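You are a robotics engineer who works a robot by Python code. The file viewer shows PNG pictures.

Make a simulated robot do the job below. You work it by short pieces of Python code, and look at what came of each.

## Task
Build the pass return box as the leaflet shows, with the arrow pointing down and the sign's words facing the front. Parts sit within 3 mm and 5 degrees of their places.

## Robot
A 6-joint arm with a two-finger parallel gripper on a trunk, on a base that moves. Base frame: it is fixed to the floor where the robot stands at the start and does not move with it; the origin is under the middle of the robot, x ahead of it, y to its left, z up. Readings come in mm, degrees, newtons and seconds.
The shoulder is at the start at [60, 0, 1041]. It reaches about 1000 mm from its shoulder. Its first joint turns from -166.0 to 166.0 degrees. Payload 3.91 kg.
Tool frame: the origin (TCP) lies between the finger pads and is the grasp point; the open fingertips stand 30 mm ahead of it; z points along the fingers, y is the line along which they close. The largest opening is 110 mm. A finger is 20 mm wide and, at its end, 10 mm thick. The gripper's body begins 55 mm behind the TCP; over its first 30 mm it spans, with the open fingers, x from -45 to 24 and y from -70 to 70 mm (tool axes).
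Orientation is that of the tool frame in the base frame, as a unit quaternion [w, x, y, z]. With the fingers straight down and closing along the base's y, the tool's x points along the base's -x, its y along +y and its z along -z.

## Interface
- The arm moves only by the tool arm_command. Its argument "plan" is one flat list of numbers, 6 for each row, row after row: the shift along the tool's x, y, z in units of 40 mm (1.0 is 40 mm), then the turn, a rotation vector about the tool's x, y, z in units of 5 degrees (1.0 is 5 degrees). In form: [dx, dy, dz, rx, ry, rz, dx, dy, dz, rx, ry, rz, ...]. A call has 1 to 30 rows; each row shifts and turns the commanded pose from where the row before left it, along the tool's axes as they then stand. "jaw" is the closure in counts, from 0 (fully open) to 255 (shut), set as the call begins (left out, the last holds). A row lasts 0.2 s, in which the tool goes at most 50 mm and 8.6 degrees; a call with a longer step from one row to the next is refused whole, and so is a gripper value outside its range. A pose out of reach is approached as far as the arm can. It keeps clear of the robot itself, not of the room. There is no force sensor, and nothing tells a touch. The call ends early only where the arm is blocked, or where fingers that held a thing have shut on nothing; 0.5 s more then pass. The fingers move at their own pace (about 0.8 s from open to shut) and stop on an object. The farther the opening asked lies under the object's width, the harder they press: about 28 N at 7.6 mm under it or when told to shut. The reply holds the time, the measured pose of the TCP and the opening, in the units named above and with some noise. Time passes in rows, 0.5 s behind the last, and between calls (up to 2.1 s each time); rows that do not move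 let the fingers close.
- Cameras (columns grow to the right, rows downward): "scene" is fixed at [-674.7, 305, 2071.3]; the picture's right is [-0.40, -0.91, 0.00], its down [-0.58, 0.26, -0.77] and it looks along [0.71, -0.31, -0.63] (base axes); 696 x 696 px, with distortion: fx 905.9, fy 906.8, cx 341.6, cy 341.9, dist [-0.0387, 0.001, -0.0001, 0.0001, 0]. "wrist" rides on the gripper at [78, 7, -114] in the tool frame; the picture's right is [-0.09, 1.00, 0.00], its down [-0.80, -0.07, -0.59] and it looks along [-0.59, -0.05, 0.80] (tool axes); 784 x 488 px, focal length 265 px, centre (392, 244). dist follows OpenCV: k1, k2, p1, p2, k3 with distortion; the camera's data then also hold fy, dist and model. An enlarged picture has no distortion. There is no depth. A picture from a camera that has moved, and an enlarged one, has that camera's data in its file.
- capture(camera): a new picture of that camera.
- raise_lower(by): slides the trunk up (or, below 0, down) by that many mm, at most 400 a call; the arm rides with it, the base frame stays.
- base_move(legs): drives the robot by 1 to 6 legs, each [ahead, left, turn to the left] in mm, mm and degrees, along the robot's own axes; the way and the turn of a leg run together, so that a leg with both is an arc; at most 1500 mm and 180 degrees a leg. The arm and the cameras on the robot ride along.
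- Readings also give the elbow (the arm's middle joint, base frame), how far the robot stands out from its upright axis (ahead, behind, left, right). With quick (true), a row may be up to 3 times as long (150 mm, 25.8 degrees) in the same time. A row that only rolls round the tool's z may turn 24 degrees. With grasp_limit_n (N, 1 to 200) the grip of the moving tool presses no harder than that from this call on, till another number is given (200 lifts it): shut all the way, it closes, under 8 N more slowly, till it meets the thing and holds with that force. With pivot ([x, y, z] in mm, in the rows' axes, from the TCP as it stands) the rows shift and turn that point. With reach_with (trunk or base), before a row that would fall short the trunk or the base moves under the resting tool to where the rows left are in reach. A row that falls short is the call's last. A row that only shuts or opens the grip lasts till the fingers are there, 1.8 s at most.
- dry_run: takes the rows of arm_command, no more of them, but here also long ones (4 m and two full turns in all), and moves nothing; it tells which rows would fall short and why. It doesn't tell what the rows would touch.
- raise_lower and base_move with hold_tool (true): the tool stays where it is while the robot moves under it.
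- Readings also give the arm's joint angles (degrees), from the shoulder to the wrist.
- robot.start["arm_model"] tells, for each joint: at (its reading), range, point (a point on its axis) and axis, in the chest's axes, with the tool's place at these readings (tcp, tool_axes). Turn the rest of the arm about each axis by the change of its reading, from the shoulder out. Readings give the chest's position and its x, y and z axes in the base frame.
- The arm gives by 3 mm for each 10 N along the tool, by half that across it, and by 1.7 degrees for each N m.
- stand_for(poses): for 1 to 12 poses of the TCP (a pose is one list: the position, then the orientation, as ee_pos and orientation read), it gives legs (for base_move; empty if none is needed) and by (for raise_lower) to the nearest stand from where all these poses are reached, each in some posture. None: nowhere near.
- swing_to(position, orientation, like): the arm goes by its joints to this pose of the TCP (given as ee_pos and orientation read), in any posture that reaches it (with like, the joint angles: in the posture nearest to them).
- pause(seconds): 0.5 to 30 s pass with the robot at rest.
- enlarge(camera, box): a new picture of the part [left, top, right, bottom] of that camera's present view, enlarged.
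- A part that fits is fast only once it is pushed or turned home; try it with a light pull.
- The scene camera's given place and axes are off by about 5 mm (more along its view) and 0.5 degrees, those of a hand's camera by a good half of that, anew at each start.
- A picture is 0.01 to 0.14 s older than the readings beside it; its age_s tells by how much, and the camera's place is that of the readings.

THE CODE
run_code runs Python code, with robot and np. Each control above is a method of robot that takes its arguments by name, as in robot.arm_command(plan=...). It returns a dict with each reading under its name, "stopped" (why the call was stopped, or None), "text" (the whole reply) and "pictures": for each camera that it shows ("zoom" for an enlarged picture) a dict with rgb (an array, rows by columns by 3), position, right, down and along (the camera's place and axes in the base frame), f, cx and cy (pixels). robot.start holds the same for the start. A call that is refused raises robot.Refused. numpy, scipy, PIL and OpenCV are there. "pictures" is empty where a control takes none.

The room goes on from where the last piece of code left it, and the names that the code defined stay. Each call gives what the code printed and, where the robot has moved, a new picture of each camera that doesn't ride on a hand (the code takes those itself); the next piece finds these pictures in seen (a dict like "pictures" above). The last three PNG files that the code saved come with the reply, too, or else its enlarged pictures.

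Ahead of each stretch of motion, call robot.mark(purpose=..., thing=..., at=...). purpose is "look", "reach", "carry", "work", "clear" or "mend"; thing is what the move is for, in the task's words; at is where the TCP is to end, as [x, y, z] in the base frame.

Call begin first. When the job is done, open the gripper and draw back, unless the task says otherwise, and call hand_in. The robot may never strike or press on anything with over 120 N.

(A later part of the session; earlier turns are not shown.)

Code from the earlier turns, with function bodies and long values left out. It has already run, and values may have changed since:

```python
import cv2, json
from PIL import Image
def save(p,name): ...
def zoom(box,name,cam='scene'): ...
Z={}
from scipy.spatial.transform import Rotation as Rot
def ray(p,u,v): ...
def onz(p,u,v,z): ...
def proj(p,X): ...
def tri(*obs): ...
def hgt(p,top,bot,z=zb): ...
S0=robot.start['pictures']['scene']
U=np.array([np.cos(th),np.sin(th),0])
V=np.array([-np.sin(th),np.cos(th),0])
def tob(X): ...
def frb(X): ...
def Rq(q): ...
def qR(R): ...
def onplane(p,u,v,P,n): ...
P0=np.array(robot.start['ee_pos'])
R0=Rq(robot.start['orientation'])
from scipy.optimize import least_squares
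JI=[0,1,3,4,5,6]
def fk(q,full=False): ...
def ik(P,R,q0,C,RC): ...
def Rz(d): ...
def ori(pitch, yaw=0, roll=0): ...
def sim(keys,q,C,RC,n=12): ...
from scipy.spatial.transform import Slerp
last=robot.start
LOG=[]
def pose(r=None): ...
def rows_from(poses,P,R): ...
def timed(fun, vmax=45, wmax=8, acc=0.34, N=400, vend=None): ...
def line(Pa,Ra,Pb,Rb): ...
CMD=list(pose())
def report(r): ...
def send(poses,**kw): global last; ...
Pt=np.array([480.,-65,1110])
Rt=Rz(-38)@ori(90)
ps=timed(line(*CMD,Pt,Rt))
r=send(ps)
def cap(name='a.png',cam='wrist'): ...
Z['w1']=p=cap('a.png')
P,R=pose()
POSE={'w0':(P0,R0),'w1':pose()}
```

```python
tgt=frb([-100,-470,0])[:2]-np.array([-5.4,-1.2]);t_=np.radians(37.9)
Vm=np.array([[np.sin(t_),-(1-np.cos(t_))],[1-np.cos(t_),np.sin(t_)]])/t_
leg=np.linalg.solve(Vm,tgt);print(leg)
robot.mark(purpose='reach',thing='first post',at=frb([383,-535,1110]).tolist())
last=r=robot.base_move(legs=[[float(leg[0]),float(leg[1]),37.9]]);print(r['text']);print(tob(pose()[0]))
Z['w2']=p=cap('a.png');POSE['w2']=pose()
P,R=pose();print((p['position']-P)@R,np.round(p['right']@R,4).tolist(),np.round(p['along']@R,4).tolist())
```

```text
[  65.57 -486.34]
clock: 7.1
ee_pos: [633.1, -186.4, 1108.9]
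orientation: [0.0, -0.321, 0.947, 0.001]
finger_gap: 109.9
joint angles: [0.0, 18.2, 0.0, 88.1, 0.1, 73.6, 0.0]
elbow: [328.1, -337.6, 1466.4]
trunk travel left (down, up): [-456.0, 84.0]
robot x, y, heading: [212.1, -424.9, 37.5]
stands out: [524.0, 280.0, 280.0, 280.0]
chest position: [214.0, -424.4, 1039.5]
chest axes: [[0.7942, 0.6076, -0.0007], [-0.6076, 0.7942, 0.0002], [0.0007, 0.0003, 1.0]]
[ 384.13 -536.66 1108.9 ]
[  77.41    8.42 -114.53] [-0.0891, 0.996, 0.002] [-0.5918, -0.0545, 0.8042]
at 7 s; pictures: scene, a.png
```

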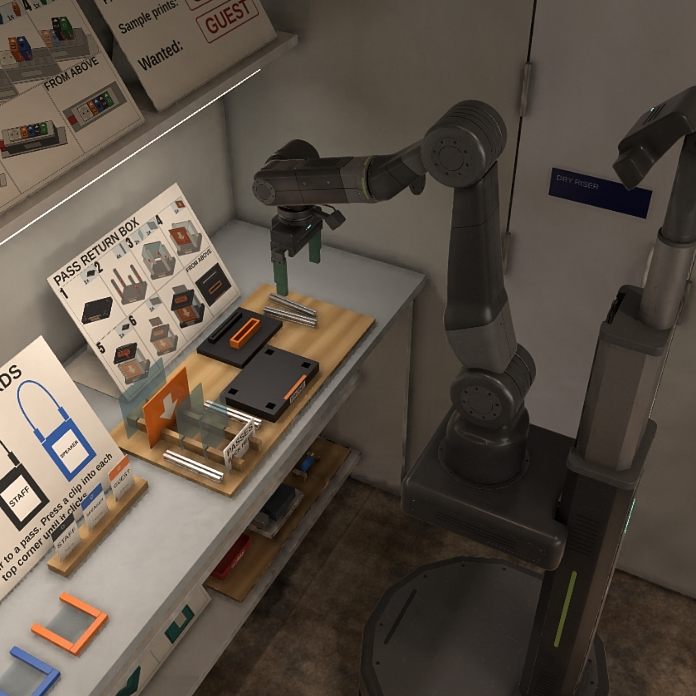

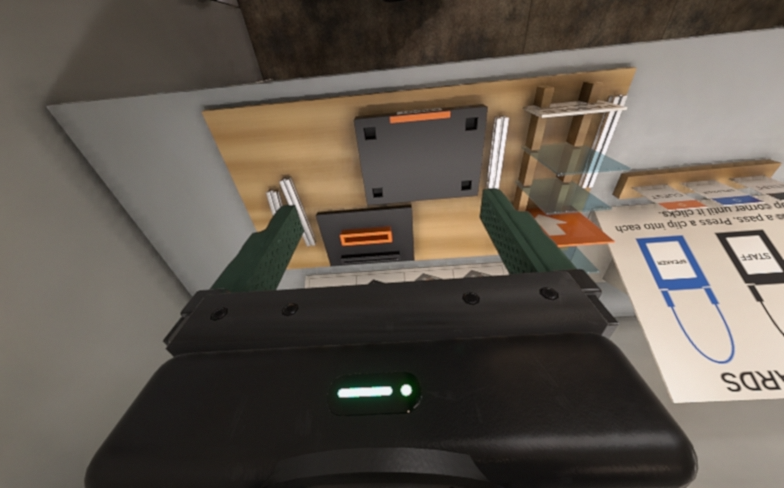

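```python
Z['w2base']=zoom([335,98,510,207],'a.png','wrist')
Z['w2lid']=zoom([270,170,440,276],'b.png','wrist')
Z['w2rack']=zoom([480,90,650,196],'d.png','wrist')
Z['w2rack2']=zoom([480,165,650,271],'e.png','wrist')
Z['base2']=zoom([213,325,329,441],'f.png')
Z['grip2']=zoom([245,190,361,306],'c.png')
save(Z['w2base'],'a.png');save(Z['w2lid'],'b.png');save(Z['grip2'],'c.png')
```

```text
at 7 s; pictures: a.png, b.png, c.png
```

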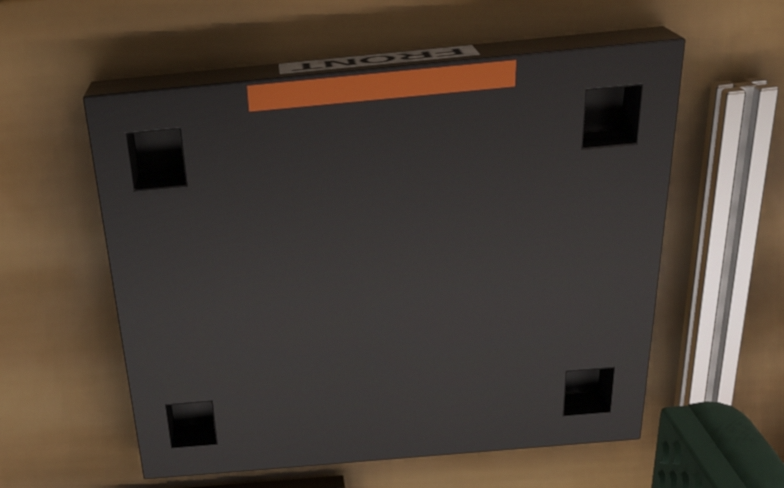

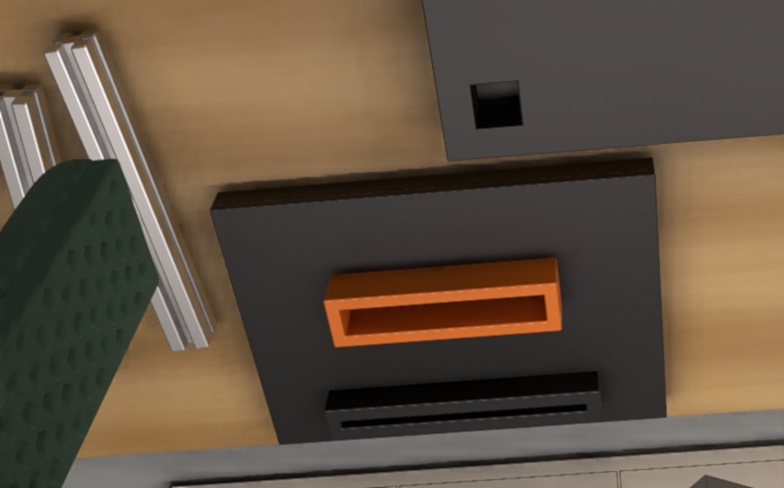

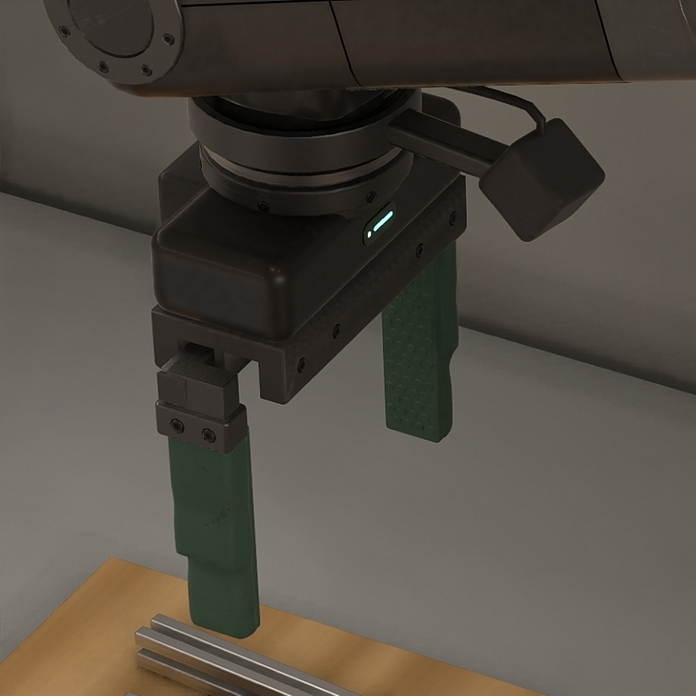

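```python
for k in ['w0','w1','w2']:
    print(k,[np.round(Z[k][a],4).tolist() for a in('position','right','down','along')],POSE[k][0])
def crops(items,name,half=20,sc=6,gain=1.0,cols=4):
    tiles=[]
    for p,u,v in items:
        M=np.array([[sc,0,-(u-half)*sc],[0,sc,-(v-half)*sc]],float)
        t=cv2.warpAffine(p['rgb'],M,(2*half*sc,2*half*sc),flags=cv2.INTER_CUBIC).astype(float)
        t=np.ascontiguousarray((255*(t/ max(t.max(),1))**gain).clip(0,255).astype(np.uint8))
        c=half*sc
        for a,b in[((c-25,c),(c-6,c)),((c+6,c),(c+25,c)),((c,c-25),(c,c-6)),((c,c+6),(c,c+25))]:cv2.line(t,a,b,(255,0,255),1)
        cv2.putText(t,'%.1f,%.1f'%(u,v),(3,14),0,0.45,(0,255,255),1);tiles.append(t)
    while len(tiles)%cols:tiles.append(tiles[0]*0)
    Image.fromarray(np.vstack([np.hstack(tiles[i:i+cols]) for i in range(0,len(tiles),cols)])).save(name)
def bright(p,name,g=0.6):
    Image.fromarray((255*(p['rgb']/255.)**g).astype(np.uint8)).save(name)
bright(Z['base2'],'a.png');bright(Z['w2rack'],'b.png',0.9);bright(Z['w2rack2'],'c.png',0.9)
```

```text
w0 [[66.7, -433.4, 1259.2], [0.0885, 0.9961, 0.0015], [0.8016, -0.0721, 0.5935], [0.5912, -0.0513, -0.8048]] [ 144.9 -440.2 1147.2]
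w1 [[400.3, -58.0, 1222.7], [0.0876, 0.9962, 0.0026], [0.8009, -0.072, 0.5945], [0.5924, -0.05, -0.8041]] [ 477.8  -65.9 1109.6]
w2 [[566.6, -227.0, 1223.4], [-0.5349, 0.8449, -0.0001], [0.6792, 0.4301, 0.5948], [0.5025, 0.3181, -0.8039]] [ 633.1 -186.4 1108.9]
at 7 s; pictures: a.png, b.png, c.png
```

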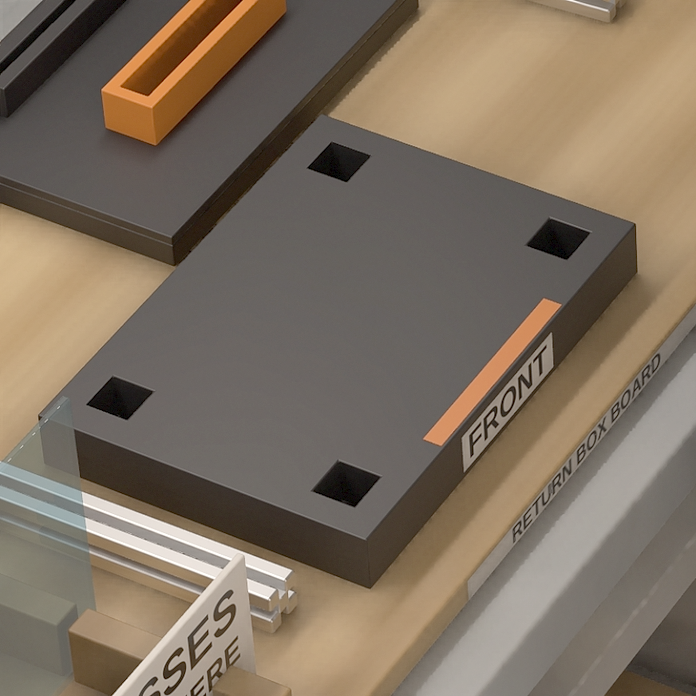

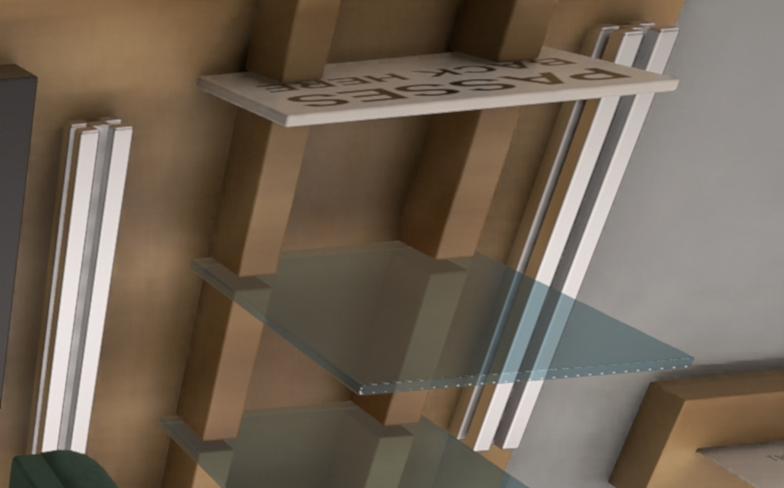

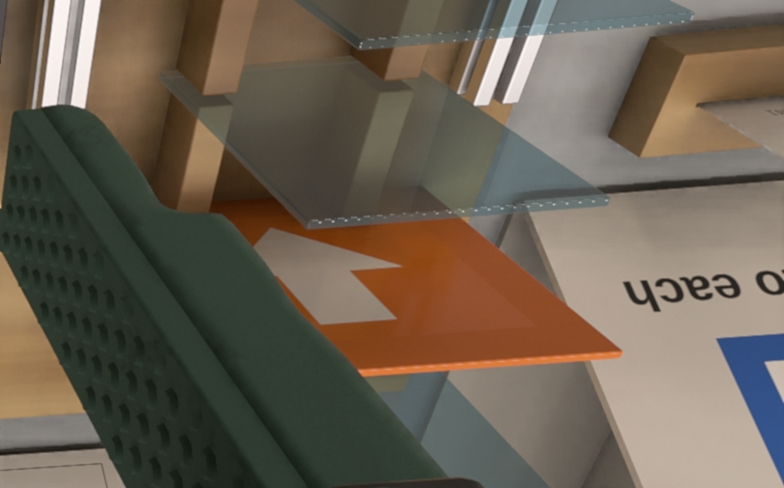

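```python
ST={'w0':['w0','wf1','wf2'],'w1':['w1','w1z','w1z2','w1base','w1rack','w1rack2'],'w2':['w2','w2base','w2lid','w2rack','w2rack2']}
def station(k):
    for s,l in ST.items():
        if k in l:return s
    return 'scene'
def camR(p):
    M=np.stack([p['right'],p['down'],p['along']],1);u,_,vt=np.linalg.svd(M);return u@vt
def adj(p,d):
    R=camR(p);q=dict(p);q['position']=p['position']+R@d[:3];R=R@Rot.from_rotvec(np.radians(d[3:6])).as_matrix()
    q['right'],q['down'],q['along']=R.T;return q
OBS=[('bFL','base2',368,539),('bFL','w1base',434,19),('bFL','w2base',685,39.5),
('bFR','base2',636,223),('bFR','w1base',119,304),('bFR','w2base',83.5,97),
('bBR','base2',327,115),('bBR','w2base',143,478),
('bBL','base2',38,415),('bBL','w1base',659,250),('bBL','w2base',640,438),
('sBL','base2',423,439),('sBL','w1base',351,123.5),('sBL','w2base',515,86.5),
('sBR','base2',543,298),('sBR','w1base',210,249),('sBR','w2base',249,111.5),
('hFL','base2',346,483.5),('hFL','w1base',432,93),('hFL','w2base',612,117),
('hFR','base2',558.5,238),('hFR','w1base',187,307),('hFR','w2base',157.5,159.5),
('hBR','base2',339,162),('hBR','w1base',346,429),('hBR','w2base',192,424),
('hBL','base2',119,397),('hBL','w1base',589,248),('hBL','w2base',588,391.5),
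('lFL','lid',311,537),('lFL','w1base',492,399),('lFL','w2lid',654,173),
('lFR','lid',555,279),('lFR','w2lid',211,210),('lBL','lid',38,440),('lBL','w2lid',666,417),('lBR','lid',295,191),('lBR','w2lid',277,444),
('oL','rack1',200,345),('oL','w0',553,407),('oL','w1rack2',681,213),('oL','w2rack2',621,354),
('oR','rack1',451,96),('oR','w1rack2',267,461),
('gL','rack2',384,390),('gL','w0',384,212),('gL','w1rack',431,170),('gL','w2rack',677,84),
('gR','rack2',560,195),('gR','w1rack',116,441),('gR','w2rack',287,122),
('brd','rack2',424,656),('brd','w0',365,79)]
# finger pad corners: (x,y) in tool frame at the tip
FOBS=[('wf1','w0',10,-55,473,113),('wf1','w0',-10,-55,503,198),('wf2','w0',10,55,240,95),('wf2','w0',-10,55,227,191),
('grip','w0',10,-55,497,537),('grip','w0',-10,-55,452,493),('grip2','w2',10,-55,438,442),('grip2','w2',-10,-55,386,426)]
names=sorted({o[0] for o in OBS});sts=list(ST)
X0=np.array([tri(*[(Z[k],u,v) for n_,k,u,v in OBS if n_==n])[0] for n in names])
RC0=R0.T@camR(Z['w0']);TC0=np.array([78,7,-114.])
def mk(p,C,R):
    q=dict(p);q['position']=C;q['right'],q['down'],q['along']=R.T;return q
def rv(d): return Rot.from_rotvec(np.radians(d)).as_matrix()
def lg(R): return np.degrees(Rot.from_matrix(R).as_rotvec())
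def res(x,ret=False):
    he,sc,zt=x[:6],x[6:12],x[12];sp=x[13:13+6*len(sts)].reshape(-1,6);X=x[13+6*len(sts):].reshape(-1,3)
    T={s:(POSE[s][0]+d[:3],POSE[s][1]@rv(d[3:])) for s,d in zip(sts,sp)}
    def cam(k):
        s=station(k)
        if s=='scene':return adj(Z[k],sc)
        P,R=T[s];return mk(Z[k],P+R@(TC0+he[:3]),R@rv(he[3:])@RC0)
    r=[(proj(cam(k),X[names.index(n)])-(u,v))/1.0 for n,k,u,v in OBS]
    r+=[(proj(cam(k),T[s][0]+T[s][1]@np.array([a,b,30+zt]))-(u,v))/1.5 for k,s,a,b,u,v in FOBS]
    if ret:return r,he,sc,zt,sp,X
    r+=[he[:3]/3,he[3:]/.3,sc[:3]/[5,5,10],sc[3:]/.5,[zt/.7]]
    for s,d in zip(sts,sp):
        P,R=T[s];r+=[d[:3]/.7,d[3:]/.1,(P+R@TC0-Z[s]['position'])/.7,lg((R@RC0).T@camR(Z[s]))/.12]
    return np.concatenate(r)
s=least_squares(res,np.r_[np.zeros(13+6*len(sts)),X0.ravel()])
r,he,sc,zt,sp,X=res(s.x,True);print('cost',s.cost,'he',he,'sc',sc,zt);print(sp);print(np.array(r).T)
for n,x in zip(names,X):print(n,tob(x))
```

```text
cost 44.48279354000116 he [ 0.88  0.84  2.61 -0.23  0.22 -0.13] sc [ 3.91  5.83 -2.45 -0.07 -0.2   0.66] -0.2223527814511557
[[-0.06 -0.19 -0.9  -0.   -0.03  0.03]
 [ 0.56  0.68 -0.44 -0.05 -0.09 -0.02]
 [-0.64  0.52  0.05  0.09  0.11  0.01]]
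[[-1.57 -0.95 -0.26 -0.84 -0.81 -0.08 -1.65 -0.52  0.92  0.87 -0.18 -0.02  0.83 -0.4   0.71  1.28 -0.18  0.4   0.41 -0.1  -0.34 -0.38 -0.01  0.61  0.33  0.06
   1.36  0.76  0.1  -0.37 -1.31  0.38 -0.3  -0.1   0.15  0.01  0.15  0.01 -0.64 -0.54 -0.48  0.57  0.77  0.52  0.38  0.63 -1.08  0.39 -0.6   0.66 -0.48 -0.46
  -0.3   0.71  1.21 -0.89 -0.35  0.23 -0.14  1.6   0.3 ]
 [-0.25 -0.35 -0.49  0.49  0.42 -0.17 -0.91 -1.82  0.14 -0.11  0.46 -0.52 -0.33 -0.45 -0.59 -0.33 -0.2  -0.21 -0.34  0.18  0.18  0.15 -0.05 -0.06 -0.39  0.52
   0.54  0.2   0.88  0.42  0.01  0.58 -0.16 -0.32  0.17  0.27  0.17  0.25 -0.06  0.17  0.11 -0.19  1.08  1.18  1.71  2.28 -0.16  0.94 -0.51  0.18 -1.12 -1.13
  -2.33 -1.38  2.59 -0.79  0.13  0.37 -0.19 -0.39 -0.51]]
bBL [ 506.69 -406.29  832.84]
bBR [ 503.72 -585.52  833.41]
bFL [ 377.66 -405.36  833.03]
bFR [ 375.99 -583.89  833.04]
brd [ 354.33 -210.85  809.68]
gL [ 388.64 -251.32  870.76]
gR [ 387.85 -349.88  869.48]
hBL [ 486.97 -426.01  833.02]
hBR [ 485.21 -564.97  833.49]
hFL [ 397.24 -424.95  832.99]
hFR [ 395.75 -564.26  833.58]
lBL [ 639.16 -513.19  823.38]
lBR [ 637.15 -679.92  823.67]
lFL [ 522.3  -512.12  824.05]
lFR [ 520.6  -676.99  824.92]
oL [ 551.42 -235.68  920.69]
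oR [ 550.82 -367.97  920.07]
sBL [ 385.5  -454.83  833.46]
sBR [ 384.71 -534.76  833.72]
at 7 s; pictures: none, as the robot has not moved
```

```python
robot.mark(purpose='reach',thing='first post',at=frb([384,-536,979]).tolist())
last=r=robot.raise_lower(by=-130);print(r['text'])
def newst(k,name='a.png'):
    Z[k]=p=cap(name);POSE[k]=pose();ST[k]=[k];RD[k]=last
    P,R=pose();print(k,tob(P),'cam',(p['position']-P)@R,lg((R@RC0).T@camR(p)))
def wz(s,k,box,name):
    Z[k]=zoom([int(round(b)) for b in box],name,'wrist');ST[s].append(k)
RD={}
newst('w3','d.png')
wz('w3','w3a',[290,100,430,187],'a.png');wz('w3','w3b',[440,90,580,177],'b.png');wz('w3','w3c',[300,95,570,263],'c.png')
```

```text
clock: 9.3
ee_pos: [632.9, -185.9, 981.2]
orientation: [0.0, -0.321, 0.947, 0.001]
finger_gap: 109.9
joint angles: [0.0, 18.2, 0.0, 88.1, 0.1, 73.6, 0.0]
elbow: [327.6, -337.5, 1336.5]
trunk travel left (down, up): [-326.0, 214.0]
robot x, y, heading: [212.1, -424.9, 37.5]
stands out: [524.0, 280.0, 280.0, 280.0]
chest position: [212.6, -425.5, 910.0]
chest axes: [[0.7942, 0.6076, -0.0007], [-0.6076, 0.7942, 0.0001], [0.0006, 0.0004, 1.0]]
w3 [ 384.28 -536.14  981.2 ] cam [  77.77    6.8  -111.44] [ 0.11 -0.18 -0.03]
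at 9 s; pictures: scene, a.png, b.png, c.png
```

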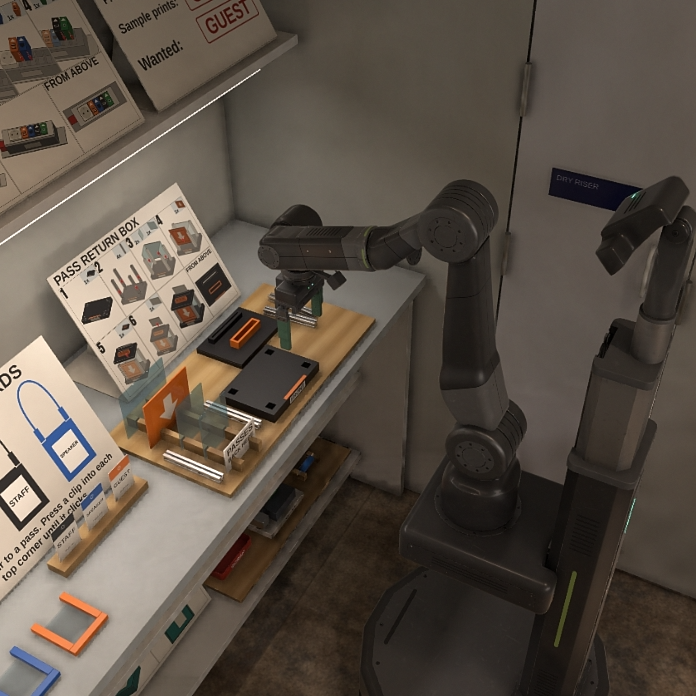

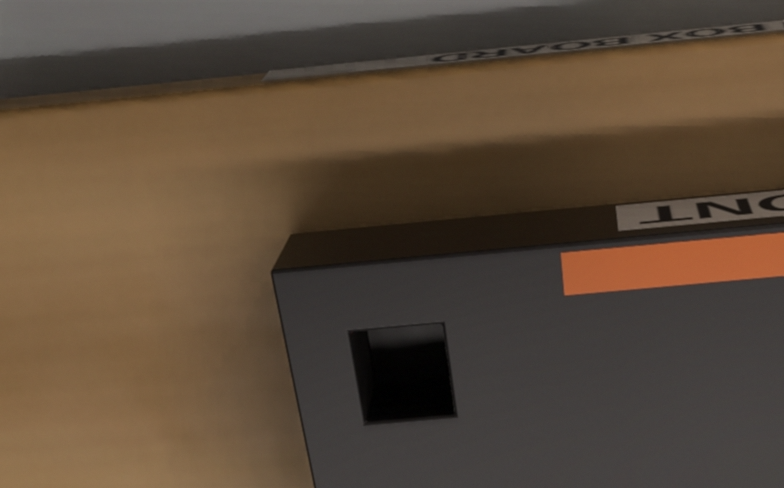

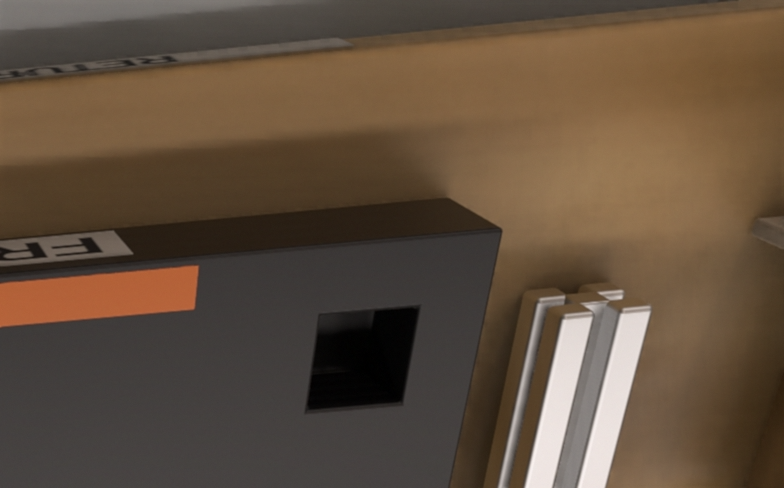

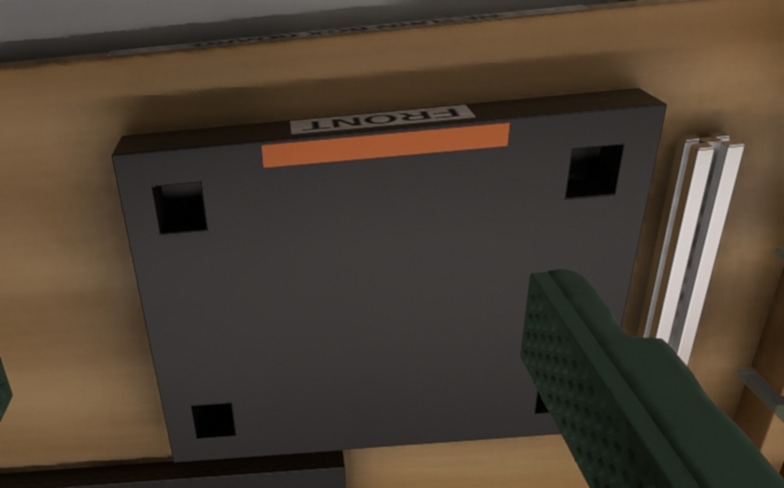

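```python
Z['grip3']=zoom([240,250,356,366],'c.png')
wz('w3','w3h',[490,135,570,185],'a.png');bright(Z['w3h'],'a.png',0.55)
OBS+=[('bFL','w3b',502,231),('bFR','w3a',271.5,271.5),('bBR','w3c',174,461),('sBL','w3b',194.5,309),('sBR','w3a',564,295.5),
('hFL','w3b',362,360),('hFR','w3a',403.5,374),('hBR','w3c',213,420.5)]
def solve(verbose=True):
    global names,sts,HE,SC,SP,PT,TS
    names=sorted({o[0] for o in OBS});sts=list(ST)
    X0=np.array([tri(*[(Z[k],u,v) for n_,k,u,v in OBS if n_==n])[0] for n in names])
    s=least_squares(res,np.r_[np.zeros(13+6*len(sts)),X0.ravel()])
    r,HE,SC,zt,SP,X=res(s.x,True);PT=dict(zip(names,X))
    TS={s_:(POSE[s_][0]+d[:3],POSE[s_][1]@rv(d[3:])) for s_,d in zip(sts,SP)}
    print('cost',s.cost,'he',HE,'sc',SC,zt)
    if verbose:
        print(SP);print([(o[:2],np.round(e,1).tolist()) for o,e in zip(OBS+FOBS,r) if abs(e).max()>1.8])
        for n,x in zip(names,X):print(n,tob(x))
def C(k):
    s=station(k)
    if s=='scene':return adj(Z[k],SC)
    P,R=TS[s];return mk(Z[k],P+R@(TC0+HE[:3]),R@rv(HE[3:])@RC0)
solve()
for k,pts,z in [('w3a',[(348.5,330),(444.5,322),(457.5,416.5),(364,424)],833),('w3b',[(318,313),(420,305.5),(403,405),(305.5,412.5)],833),('w3b',[(563,317),(593,315),(621,310),(651,308)],827)]:
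    print([tob(onz(C(k),*uv,z))[:2] for uv in pts])
save(Z['grip3'],'c.png')
```

```text
cost 51.849705095495544 he [ 0.96  0.84  2.65 -0.23  0.19 -0.14] sc [ 4.37  6.23 -2.77 -0.06 -0.22  0.67] -0.2294024302179628
[[-0.05 -0.2  -0.93  0.   -0.03  0.04]
 [ 0.69  0.72 -0.39 -0.06 -0.1  -0.01]
 [-0.44  0.51  0.16  0.1   0.1   0.01]
 [-0.16 -0.12 -1.43  0.06  0.06  0.  ]]
[(('bFL', 'base2'), [-1.9, -0.5]), (('bBR', 'base2'), [-1.9, -1.2]), (('gL', 'w0'), [0.6, 2.3]), (('brd', 'w0'), [-0.3, -2.3]), (('wf1', 'w0'), [1.2, 2.6])]
bBL [ 507.06 -406.44  832.94]
bBR [ 503.93 -585.33  833.99]
bFL [ 378.1  -405.49  833.13]
bFR [ 376.34 -584.11  833.09]
brd [ 354.65 -210.96  809.66]
gL [ 388.94 -251.44  870.77]
gR [ 388.16 -350.02  869.5 ]
hBL [ 487.33 -426.16  833.11]
hBR [ 485.69 -565.39  833.3 ]
hFL [ 397.56 -425.12  832.99]
hFR [ 396.09 -564.56  833.5 ]
lBL [ 639.58 -513.36  823.57]
lBR [ 637.59 -680.13  823.87]
lFL [ 522.68 -512.3   824.18]
lFR [ 521.   -677.2   825.06]
oL [ 551.73 -235.77  920.8 ]
oR [ 551.14 -368.08  920.22]
sBL [ 385.82 -454.98  833.52]
sBR [ 385.04 -534.94  833.78]
[array([ 387.53, -572.94]), array([ 387.78, -556.08]), array([ 404.94, -556.24]), array([ 404.67, -573.29])]
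[array([ 388.69, -433.84]), array([ 389.12, -416.75]), array([ 406.27, -416.7 ]), array([ 405.95, -433.68])]
[array([ 395.5 , -388.94]), array([ 395.66, -383.8 ]), array([ 395.27, -379.14]), array([ 395.43, -374.02])]
at 9 s; pictures: a.png, c.png
```

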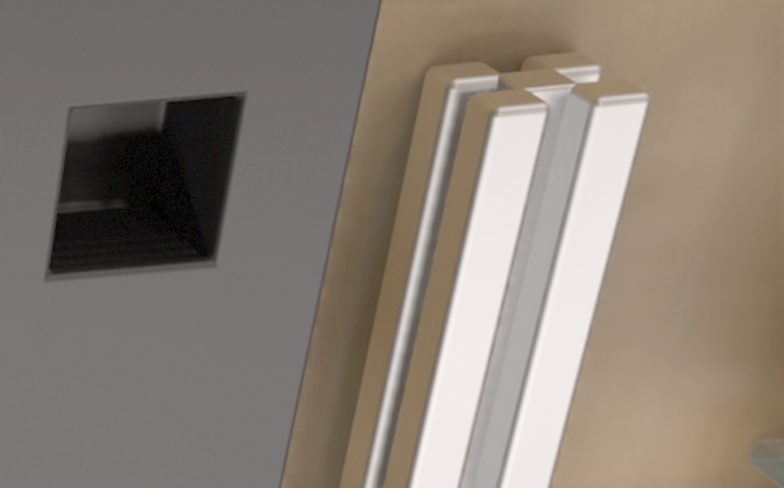

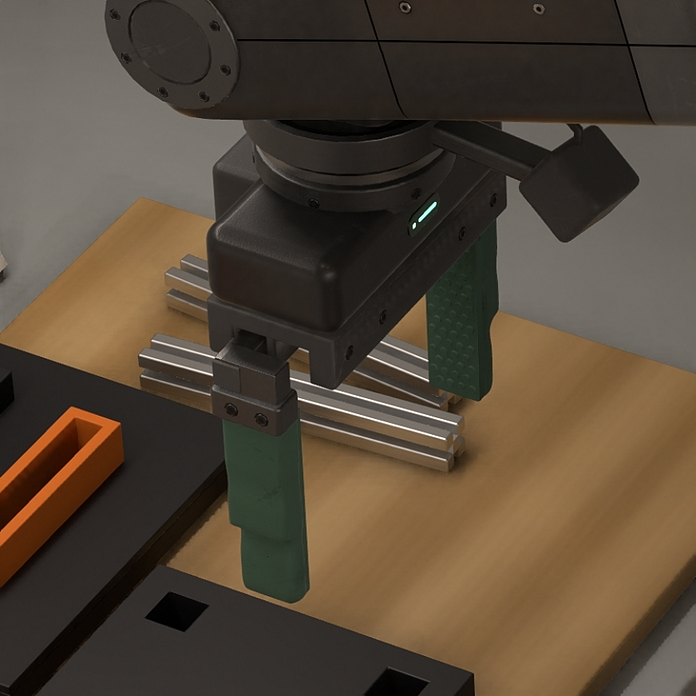

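```python
print('hole floor',tob(onplane(C('w3h'),90,209,frb([389.3,0,0]),U)))
print('base bottom',tob(onplane(C('w3b'),448,198,frb([0,-405.5,0]),V)),tob(onplane(C('base2'),369.5,587.5,frb([378,0,0]),U)))
zt_=826
PP={}
for n,k,pts in [('p1','rack2',[(44,388),(16,418),(357,556),(383,530)]),('p1','w1rack',[(690,410),(645,441),(423,82),(472,40)]),('p2','rack2',[(284,89),(260,115),(590,236),(612,210)]),('p3','posts',[(157,273),(138,295),(448,378),(465,355)]),('p3','w2lid',[(173,351),(208,347),(86,44),(45,54)]),('p4','posts',[(188,194),(165,213),(441,325),(463,304)])]:
    Q=np.array([tob(onz(C(k),*uv,zt_)) for uv in pts]);far,near=Q[:2].mean(0),Q[2:].mean(0);d=far-near
    PP[n]=(near,np.degrees(np.arctan2(d[1],d[0])))
    print(n,k,near,far,'len',np.linalg.norm(d),'yaw',PP[n][1],'w',np.linalg.norm(Q[0]-Q[1]),np.linalg.norm(Q[2]-Q[3]))
```

```text
hole floor [ 389.3  -440.47  860.11]
base bottom [ 377.96 -405.5   810.64] [ 378.   -405.    811.23]
p1 rack2 [ 384.94 -229.91  826.  ] [ 513.64 -230.07  826.  ] len 128.69974413928634 yaw -0.07174919611321376 w 14.65858443567064 12.6481719922643
p1 w1rack [ 384.06 -229.22  826.  ] [ 513.05 -231.    826.  ] len 128.9973394195994 yaw -0.7914056205813609 w 14.479441436856893 14.463445090436759
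p2 rack2 [ 395.73 -381.56  826.  ] [ 524.66 -380.27  826.  ] len 128.9338353828242 yaw 0.5694285119400564 w 14.25612406156372 13.598182065624071
p3 posts [ 454.14 -711.35  826.  ] [ 583.1  -702.46  826.  ] len 129.2635724062993 yaw 3.9429805794299226 w 15.05571971354573 15.005556636837902
p3 w2lid [ 454.12 -709.34  826.  ] [ 582.66 -702.05  826.  ] len 128.74486420148418 yaw 3.2466661131893817 w 14.52630304697261 15.196734722883093
p4 posts [ 471.06 -738.27  826.  ] [ 600.12 -751.42  826.  ] len 129.72818814811177 yaw -5.818272374605484 w 14.682411239721256 15.102138827026092
at 9 s; pictures: none, as the robot has not moved
```

```python
ZB=811.0;AL=57
def jaw(g): return int(round(255*(1-g/110)))
def pickpose(near,yaw,s,roll,h=1.0):
    R=ori(AL,yaw,roll);d=np.array([np.cos(np.radians(yaw)),np.sin(np.radians(yaw)),0])
    c=near+d*s;c[2]=ZB+h
    return frb(c)-R@np.array([-10,0,30.]),R
def ease(s,a=0,b=1):
    t=min(1,max(0,(s-a)/(b-a)));return t*t*(3-2*t)
def bez(pts):
    pts=[np.array(p,float) for p in pts]
    def f(s):
        q=pts
        while len(q)>1:q=[a+(b-a)*s for a,b in zip(q[:-1],q[1:])]
        return q[0]
    return f
def check(ps):
    q=np.array(last['joint angles']);Cc=np.array(last['chest position']);RC=np.array(last['chest axes']).T;Q=[]
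    for P,R in ps:q,e=ik(P,R,q,Cc,RC);Q.append(np.r_[q[JI],e])
    Q=np.array(Q);print(len(ps),'rows; q min',Q.min(0),'max',Q.max(0),'step',abs(np.diff(Q,axis=0)).max(0) if len(Q)>1 else '')
    if len(ps)<=30:print(robot.dry_run(plan=rows_from(ps,*CMD))['text'])
CMD=list(TS['w3'])
PP['p3']=(np.array([454.1,-710.3,826]),3.6)
Pg,Rg=pickpose(*PP['p3'],55,180)
Pa=Pg+[0,0,55];Ps,Rs=CMD
dR=Rs@ori(90).T
fp=bez([Ps,frb([tob(Pa)[0]-30,tob(Pa)[1]+20,980]),Pa])
f=lambda s:(fp(s),rv(lg(dR)*(1-s))@ori(90+(AL-90)*s,3.6*s,180*s))
ps=timed(f,wmax=8.4,acc=0.5);check(ps);print(tob(Pg))
```

```text
23 rows; q min [ 1.16 18.61 81.08  0.13 36.8   2.77  0.  ] max [ 22.94  33.72  87.58  24.62  73.04 136.64   0.  ] step [1.77 0.75 0.75 2.47 1.86 6.51 0.  ]
every row is in reach
[ 501.05 -707.35  842.61]
at 9 s; pictures: scene
```

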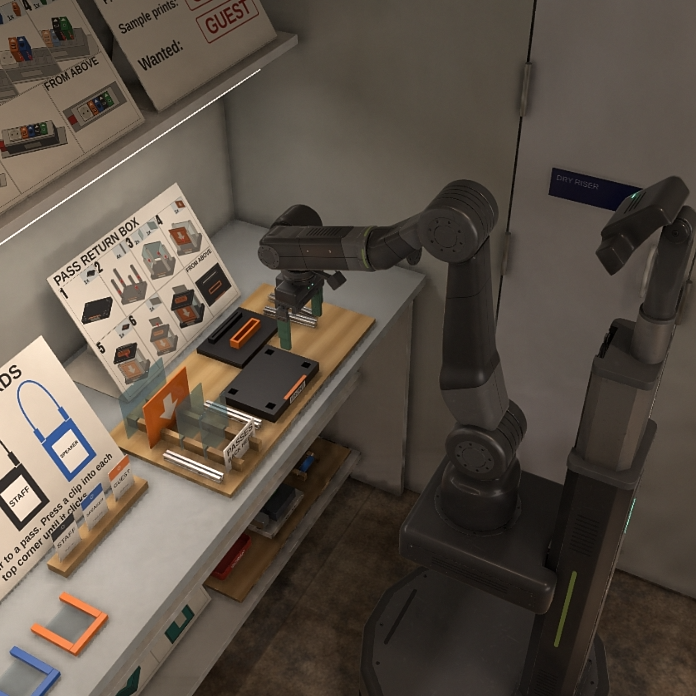

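```python
robot.mark(purpose='reach',thing='first post',at=Pg.tolist())
send(ps,jaw=jaw(23))
last=r=robot.raise_lower(by=-230,hold_tool=True);print(r['text']);report(r)
newst('w4','a.png')
def wzat(s,k,X,wd,name,dy=0):
    u,v=proj(Z[s],X);v+=dy;h=wd*488/784
    l=min(max(0,u-wd/2),784-wd);t=min(max(0,v-h/2),488-h)
    wz(s,k,[l,t,l+wd,t+h],name)
def sz(k,X,name,wd=116):
    u,v=proj(adj(S0,SC),X);u=int(u);v=int(v);Z[k]=zoom([u-wd//2,v-wd//2,u+wd//2,v+wd//2],name)
wzat('w4','w4a',frb([540,-690,826]),260,'b.png')
sz('grip4',CMD[0]-[0,0,30],'c.png')
```

```text
t 14.8 stop None P(b) [ 500.94 -707.62  897.8 ] err [-0.11 -0.27  0.19] rot err [-0.02  0.2  -0.08] gap 22.6 q [22.7, 33.6, 0.0, 82.3, 24.1, 36.6, 137.2]
clock: 18.8
ee_pos: [829.3, -249.1, 896.9]
orientation: [-0.1, 0.897, 0.34, 0.264]
finger_gap: 22.6
joint angles: [22.2, 22.8, 0.0, 60.7, 15.1, 67.1, 151.4]
elbow: [377.1, -358.1, 1096.3]
trunk travel left (down, up): [-96.0, 444.0]
robot x, y, heading: [212.1, -424.9, 37.5]
stands out: [623.0, 280.0, 280.0, 296.0]
chest position: [213.7, -424.8, 680.6]
chest axes: [[0.7942, 0.6076, -0.0008], [-0.6076, 0.7942, 0.0006], [0.001, 0.0, 1.0]]
t 18.8 stop None P(b) [ 500.14 -706.86  896.9 ] err [-0.92  0.48 -0.71] rot err [-0.02  0.2  -0.08] gap 22.6 q [22.2, 22.8, 0.0, 60.7, 15.1, 67.1, 151.4]
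w4 [ 500.14 -706.86  896.9 ] cam [  78.44    5.99 -113.74] [ 0.02  0.08 -0.16]
at 19 s; pictures: scene, a.png, b.png, c.png
```

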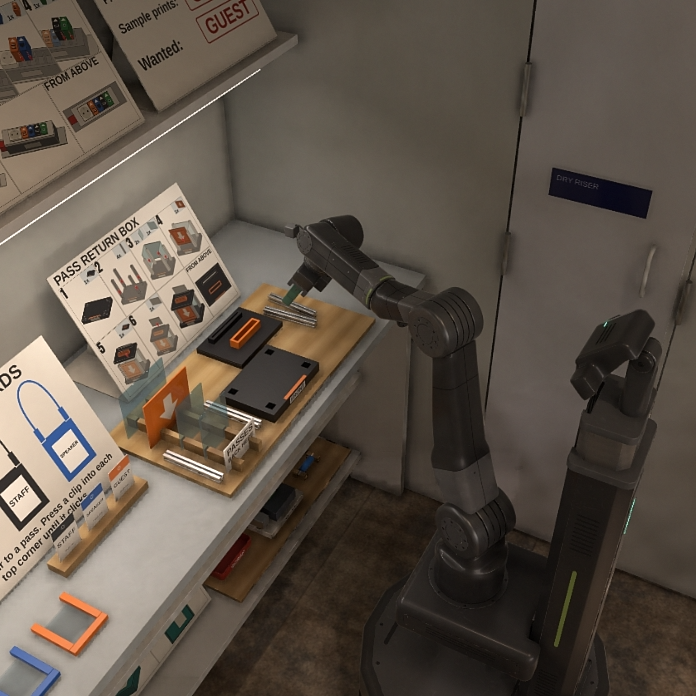

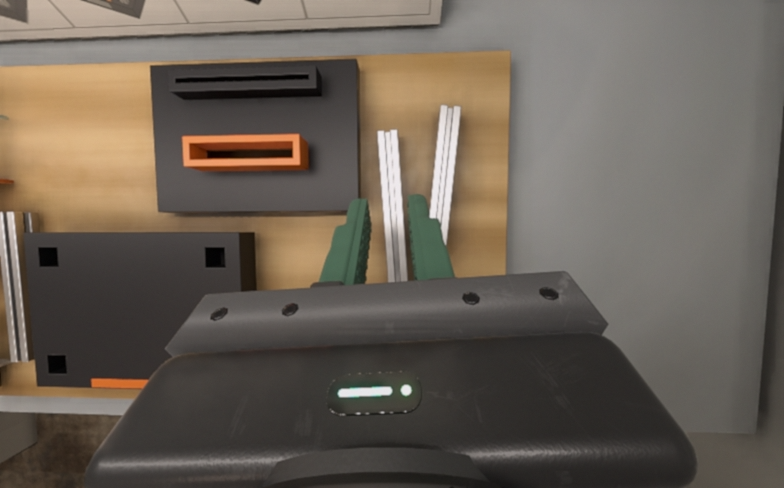

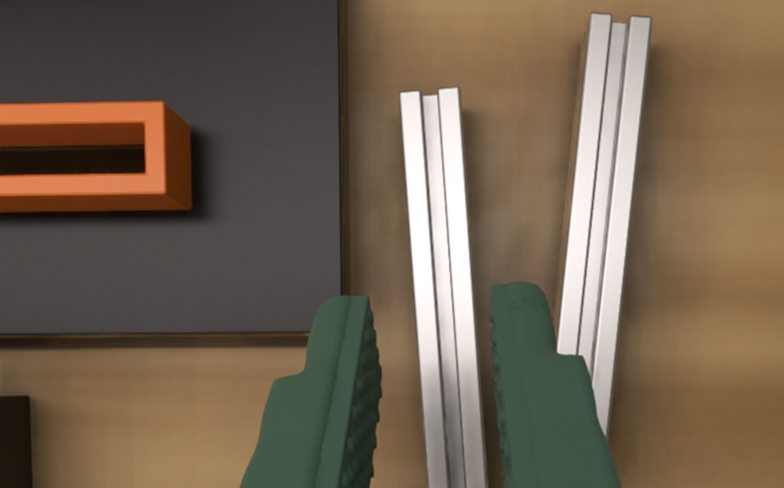

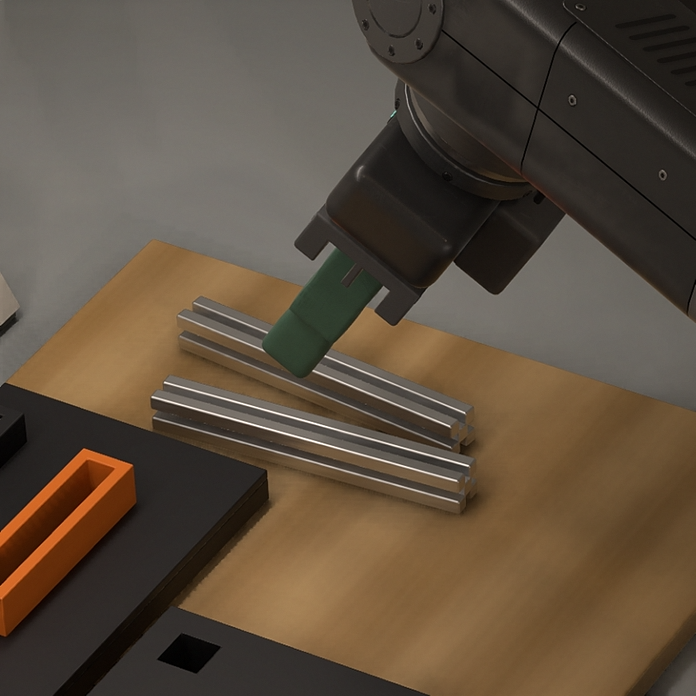

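```python
wz('w4','w4b',[10,215,290,389],'a.png')
wz('w4','w4c',[120,50,400,224],'b.png')
```

```text
at 19 s; pictures: a.png, b.png
```

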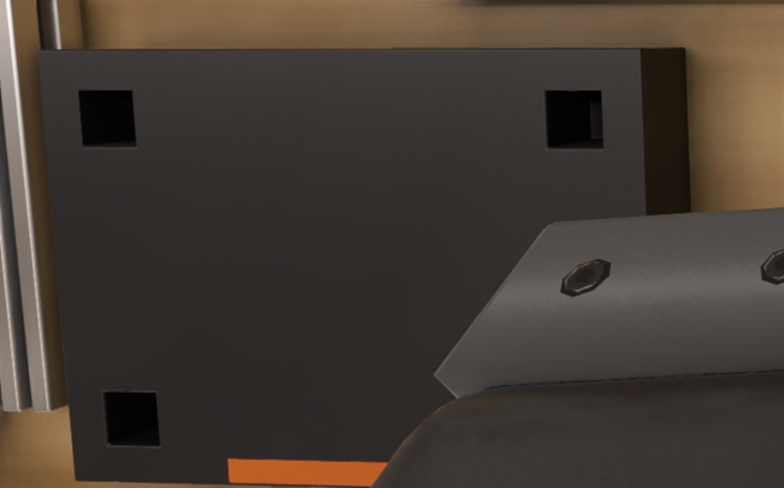

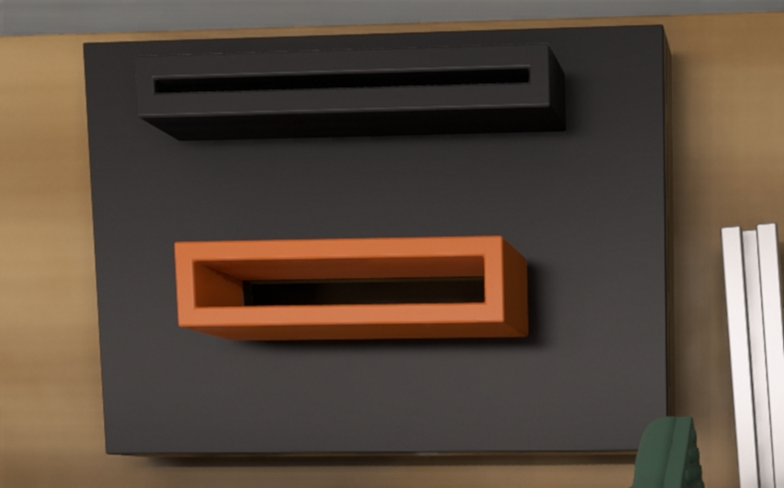

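```python
OBS+=[('bBL','w4b',39,50),('bBR','w4b',640.5,48),('bFL','w4b',75,481),('hBL','w4b',107.5,118.5),('hBR','w4b',574.5,119.5),('hFL','w4b',132,419),('sBL','w4b',227.5,458.5),
('lBL','w4c',83,43.5),('lBR','w4c',663,25),('lFL','w4c',106,452),('lFR','w4a',342,332),
('cFL','w4c',179,326),('cBL','w4c',175,242.5),('cBR','w4c',502,236),('cFR','w4c',504,321),
('cFL','lid',293,407),('cBL','lid',239.5,390),('cBR','lid',373,256.5),('cFR','lid',422,272),
('cFL','w2lid',561,283),('cBL','w2lid',562,330),('cBR','w2lid',335,347),('cFR','w2lid',324,302),
('p3a','w4a',400,92.5),('p3b','w4a',459,87.5),('p3a','posts',138,295),('p3b','posts',157,273),('p3a','w2lid',208,347),('p3b','w2lid',173,351),
('p4a','w4a',591,13),('p4b','w4a',652,17),('p4a','posts',165,213),('p4b','posts',188,194)]
FOBS+=[('w4a','w4',10,-11.3,368,295),('w4a','w4',10,11.3,491,286),('grip3','w3',10,-55,479,400),('grip3','w3',-10,-55,430,384)]
solve()
c=C('w4a')
Q=np.array([tob(onz(c,*uv,826)) for uv in [(400,92.5),(459,87.5),(429,486),(487,486)]]);print(Q)
d=Q[:2].mean(0)-Q[2:].mean(0);print(np.degrees(np.arctan2(d[1],d[0])),tob(TS['w4'][0]-CMD[0]),tob(lg(TS['w4'][1]@CMD[1].T)))
print('base bottom',tob(onplane(C('w4b'),685,47,PT['bBR'],V)))
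```

```text
cost 90.28103554868315 he [ 0.74  1.01  2.64 -0.18  0.31 -0.11] sc [ 0.76  5.18 -3.96 -0.11 -0.1   0.62] 0.0014458664258947935
[[-0.09 -0.29 -0.7  -0.02 -0.04  0.03]
 [ 0.8   0.76 -0.55 -0.05 -0.11 -0.01]
 [-0.32  0.52 -0.15  0.07  0.11  0.03]
 [-0.28 -0.19 -1.87  0.07  0.07  0.01]
 [-0.19  0.64  0.66  0.03  0.03 -0.08]]
[(('bBR', 'base2'), [-3.7, -0.8]), (('hBL', 'base2'), [1.9, 0.4]), (('gL', 'rack2'), [0.6, 1.9]), (('gL', 'w0'), [0.7, 2.3]), (('brd', 'w0'), [-0.3, -2.3]), (('bBR', 'w4b'), [1.0, 2.3]), (('cFL', 'lid'), [-2.4, 1.3]), (('cFL', 'w2lid'), [-3.9, -0.9]), (('wf1', 'w0'), [1.4, 2.8]), (('w4a', 'w4'), [2.5, -0.3]), (('w4a', 'w4'), [-2.0, -0.6])]
bBL [ 506.74 -406.52  831.71]
bBR [ 504.45 -585.76  832.11]
bFL [ 377.71 -405.46  832.13]
bFR [ 375.87 -584.3   832.09]
brd [ 354.45 -210.72  808.69]
cBL [ 576.03 -551.97  840.95]
cBR [ 575.   -639.58  841.43]
cFL [ 554.14 -551.57  841.12]
cFR [ 553.53 -639.43  841.79]
gL [ 388.78 -251.24  869.78]
gR [ 387.92 -349.94  868.55]
hBL [ 486.83 -426.2   832.1 ]
hBR [ 485.26 -565.57  832.2 ]
hFL [ 397.14 -425.15  832.02]
hFR [ 395.65 -564.73  832.49]
lBL [ 638.61 -513.21  822.75]
lBR [ 636.39 -679.57  823.69]
lFL [ 522.52 -512.41  823.  ]
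lFR [ 520.87 -678.13  823.12]
oL [ 551.9  -235.67  919.51]
oR [ 551.23 -368.17  918.93]
p3a [ 581.38 -694.74  825.34]
p3b [ 582.27 -709.75  825.09]
p4a [ 599.25 -743.12  825.86]
p4b [ 598.08 -758.37  825.29]
sBL [ 385.42 -454.97  832.6 ]
sBR [ 384.59 -535.05  832.81]
[[ 581.01 -694.79  826.  ]
 [ 581.84 -709.82  826.  ]
 [ 480.18 -700.82  826.  ]
 [ 480.07 -715.99  826.  ]]
3.4430223591340035 [-0.67  1.1  -0.04] [-0.04  0.18  0.  ]
base bottom [ 505.07 -585.76  810.41]
at 19 s; pictures: none, as the robot has not moved
```

```python
ZB=810.2
CMD=list(TS['w4'])
far=np.array([581.8,-702.25,0])
Pg,Rg=pickpose(far,3.5,-75,180,h=1.3)
robot.mark(purpose='reach',thing='first post',at=Pg.tolist())
send(timed(line(*CMD,Pg,Rg),vmax=22))
send([(Pg,Rg)],jaw=255)
newst('g1','a.png')
wz('g1','g1a',[270,60,510,290],'b.png')
sz('sg1',CMD[0]-[0,0,30],'c.png')
```

```text
t 20.6 stop None P(b) [ 501.05 -709.1   843.  ] err [ 2.05 -1.79  0.89] rot err [ 0.22 -0.25  0.01] gap 22.6 q [22.6, 23.9, 0.0, 67.9, 16.8, 59.0, 148.4]
t 21.4 stop None P(b) [ 501.   -708.68  843.  ] err [ 2.   -1.36  0.89] rot err [ 0.16 -0.35  0.1 ] gap 15.5 q [22.5, 23.8, 0.0, 67.9, 16.8, 59.0, 148.4]
g1 [ 501.   -708.68  843.  ] cam [  78.97    5.61 -113.01] [-0.02 -0.07 -0.04]
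at 21 s; pictures: scene, a.png, b.png, c.png
```

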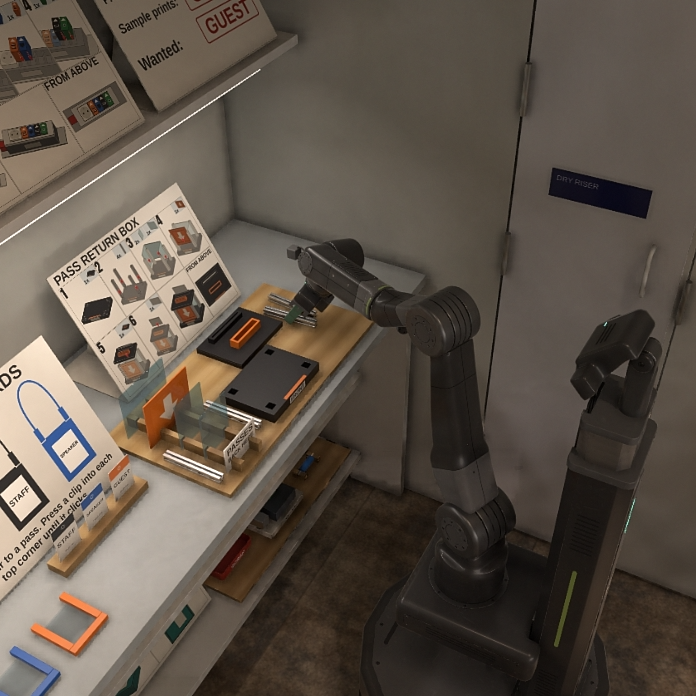

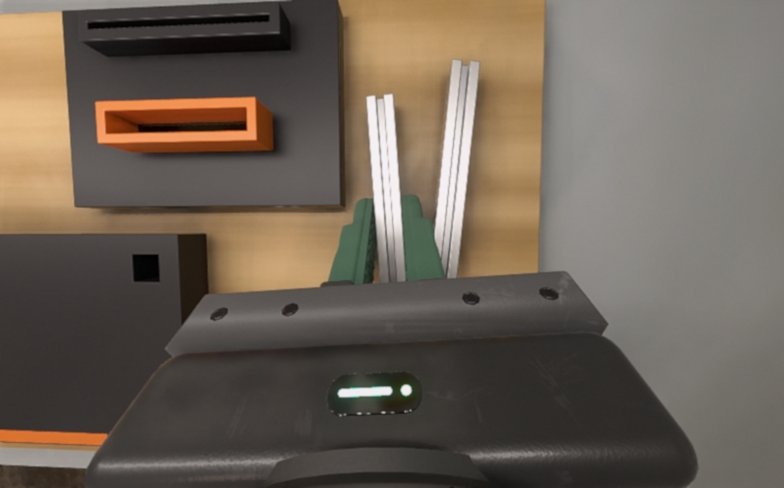

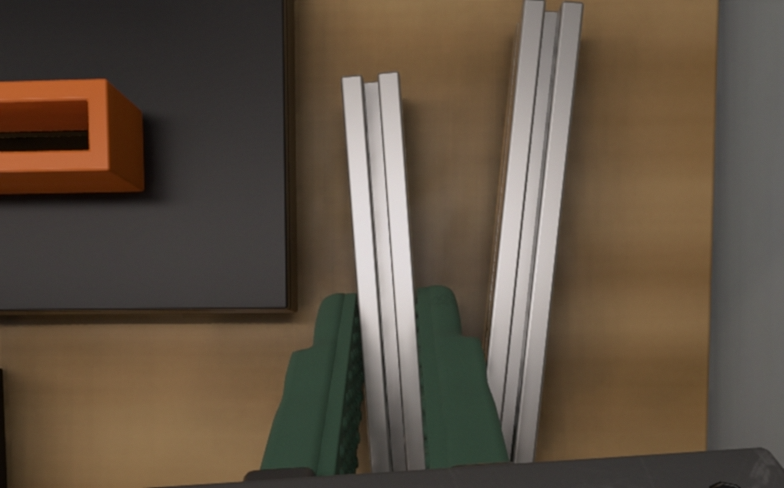

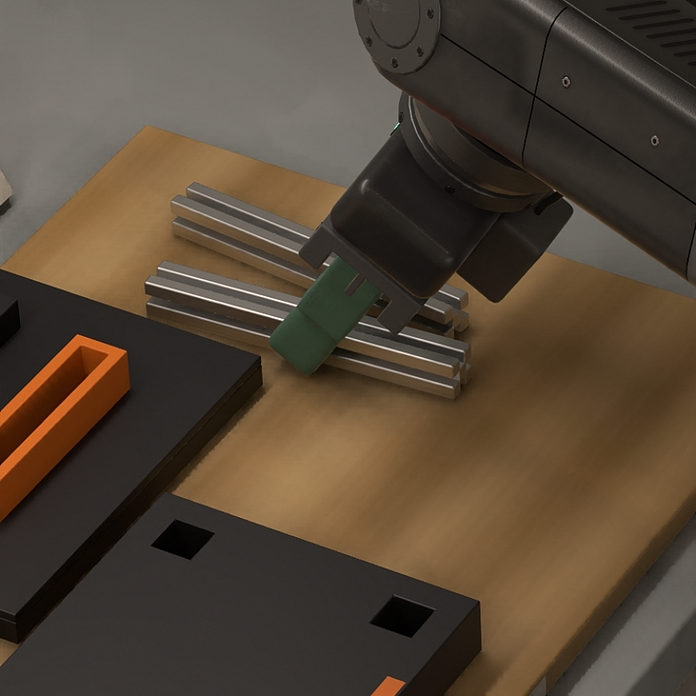

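```python
wz('g1','g1b',[0,90,360,314],'a.png')
OBS+=[('lFR','g1a',286,308),('cBR','g1a',107,79),('cFR','g1a',110,172),('p4a','g1a',524,0.5),('p4b','g1a',583,4.5)]
```

```text
at 21 s; pictures: a.png
```

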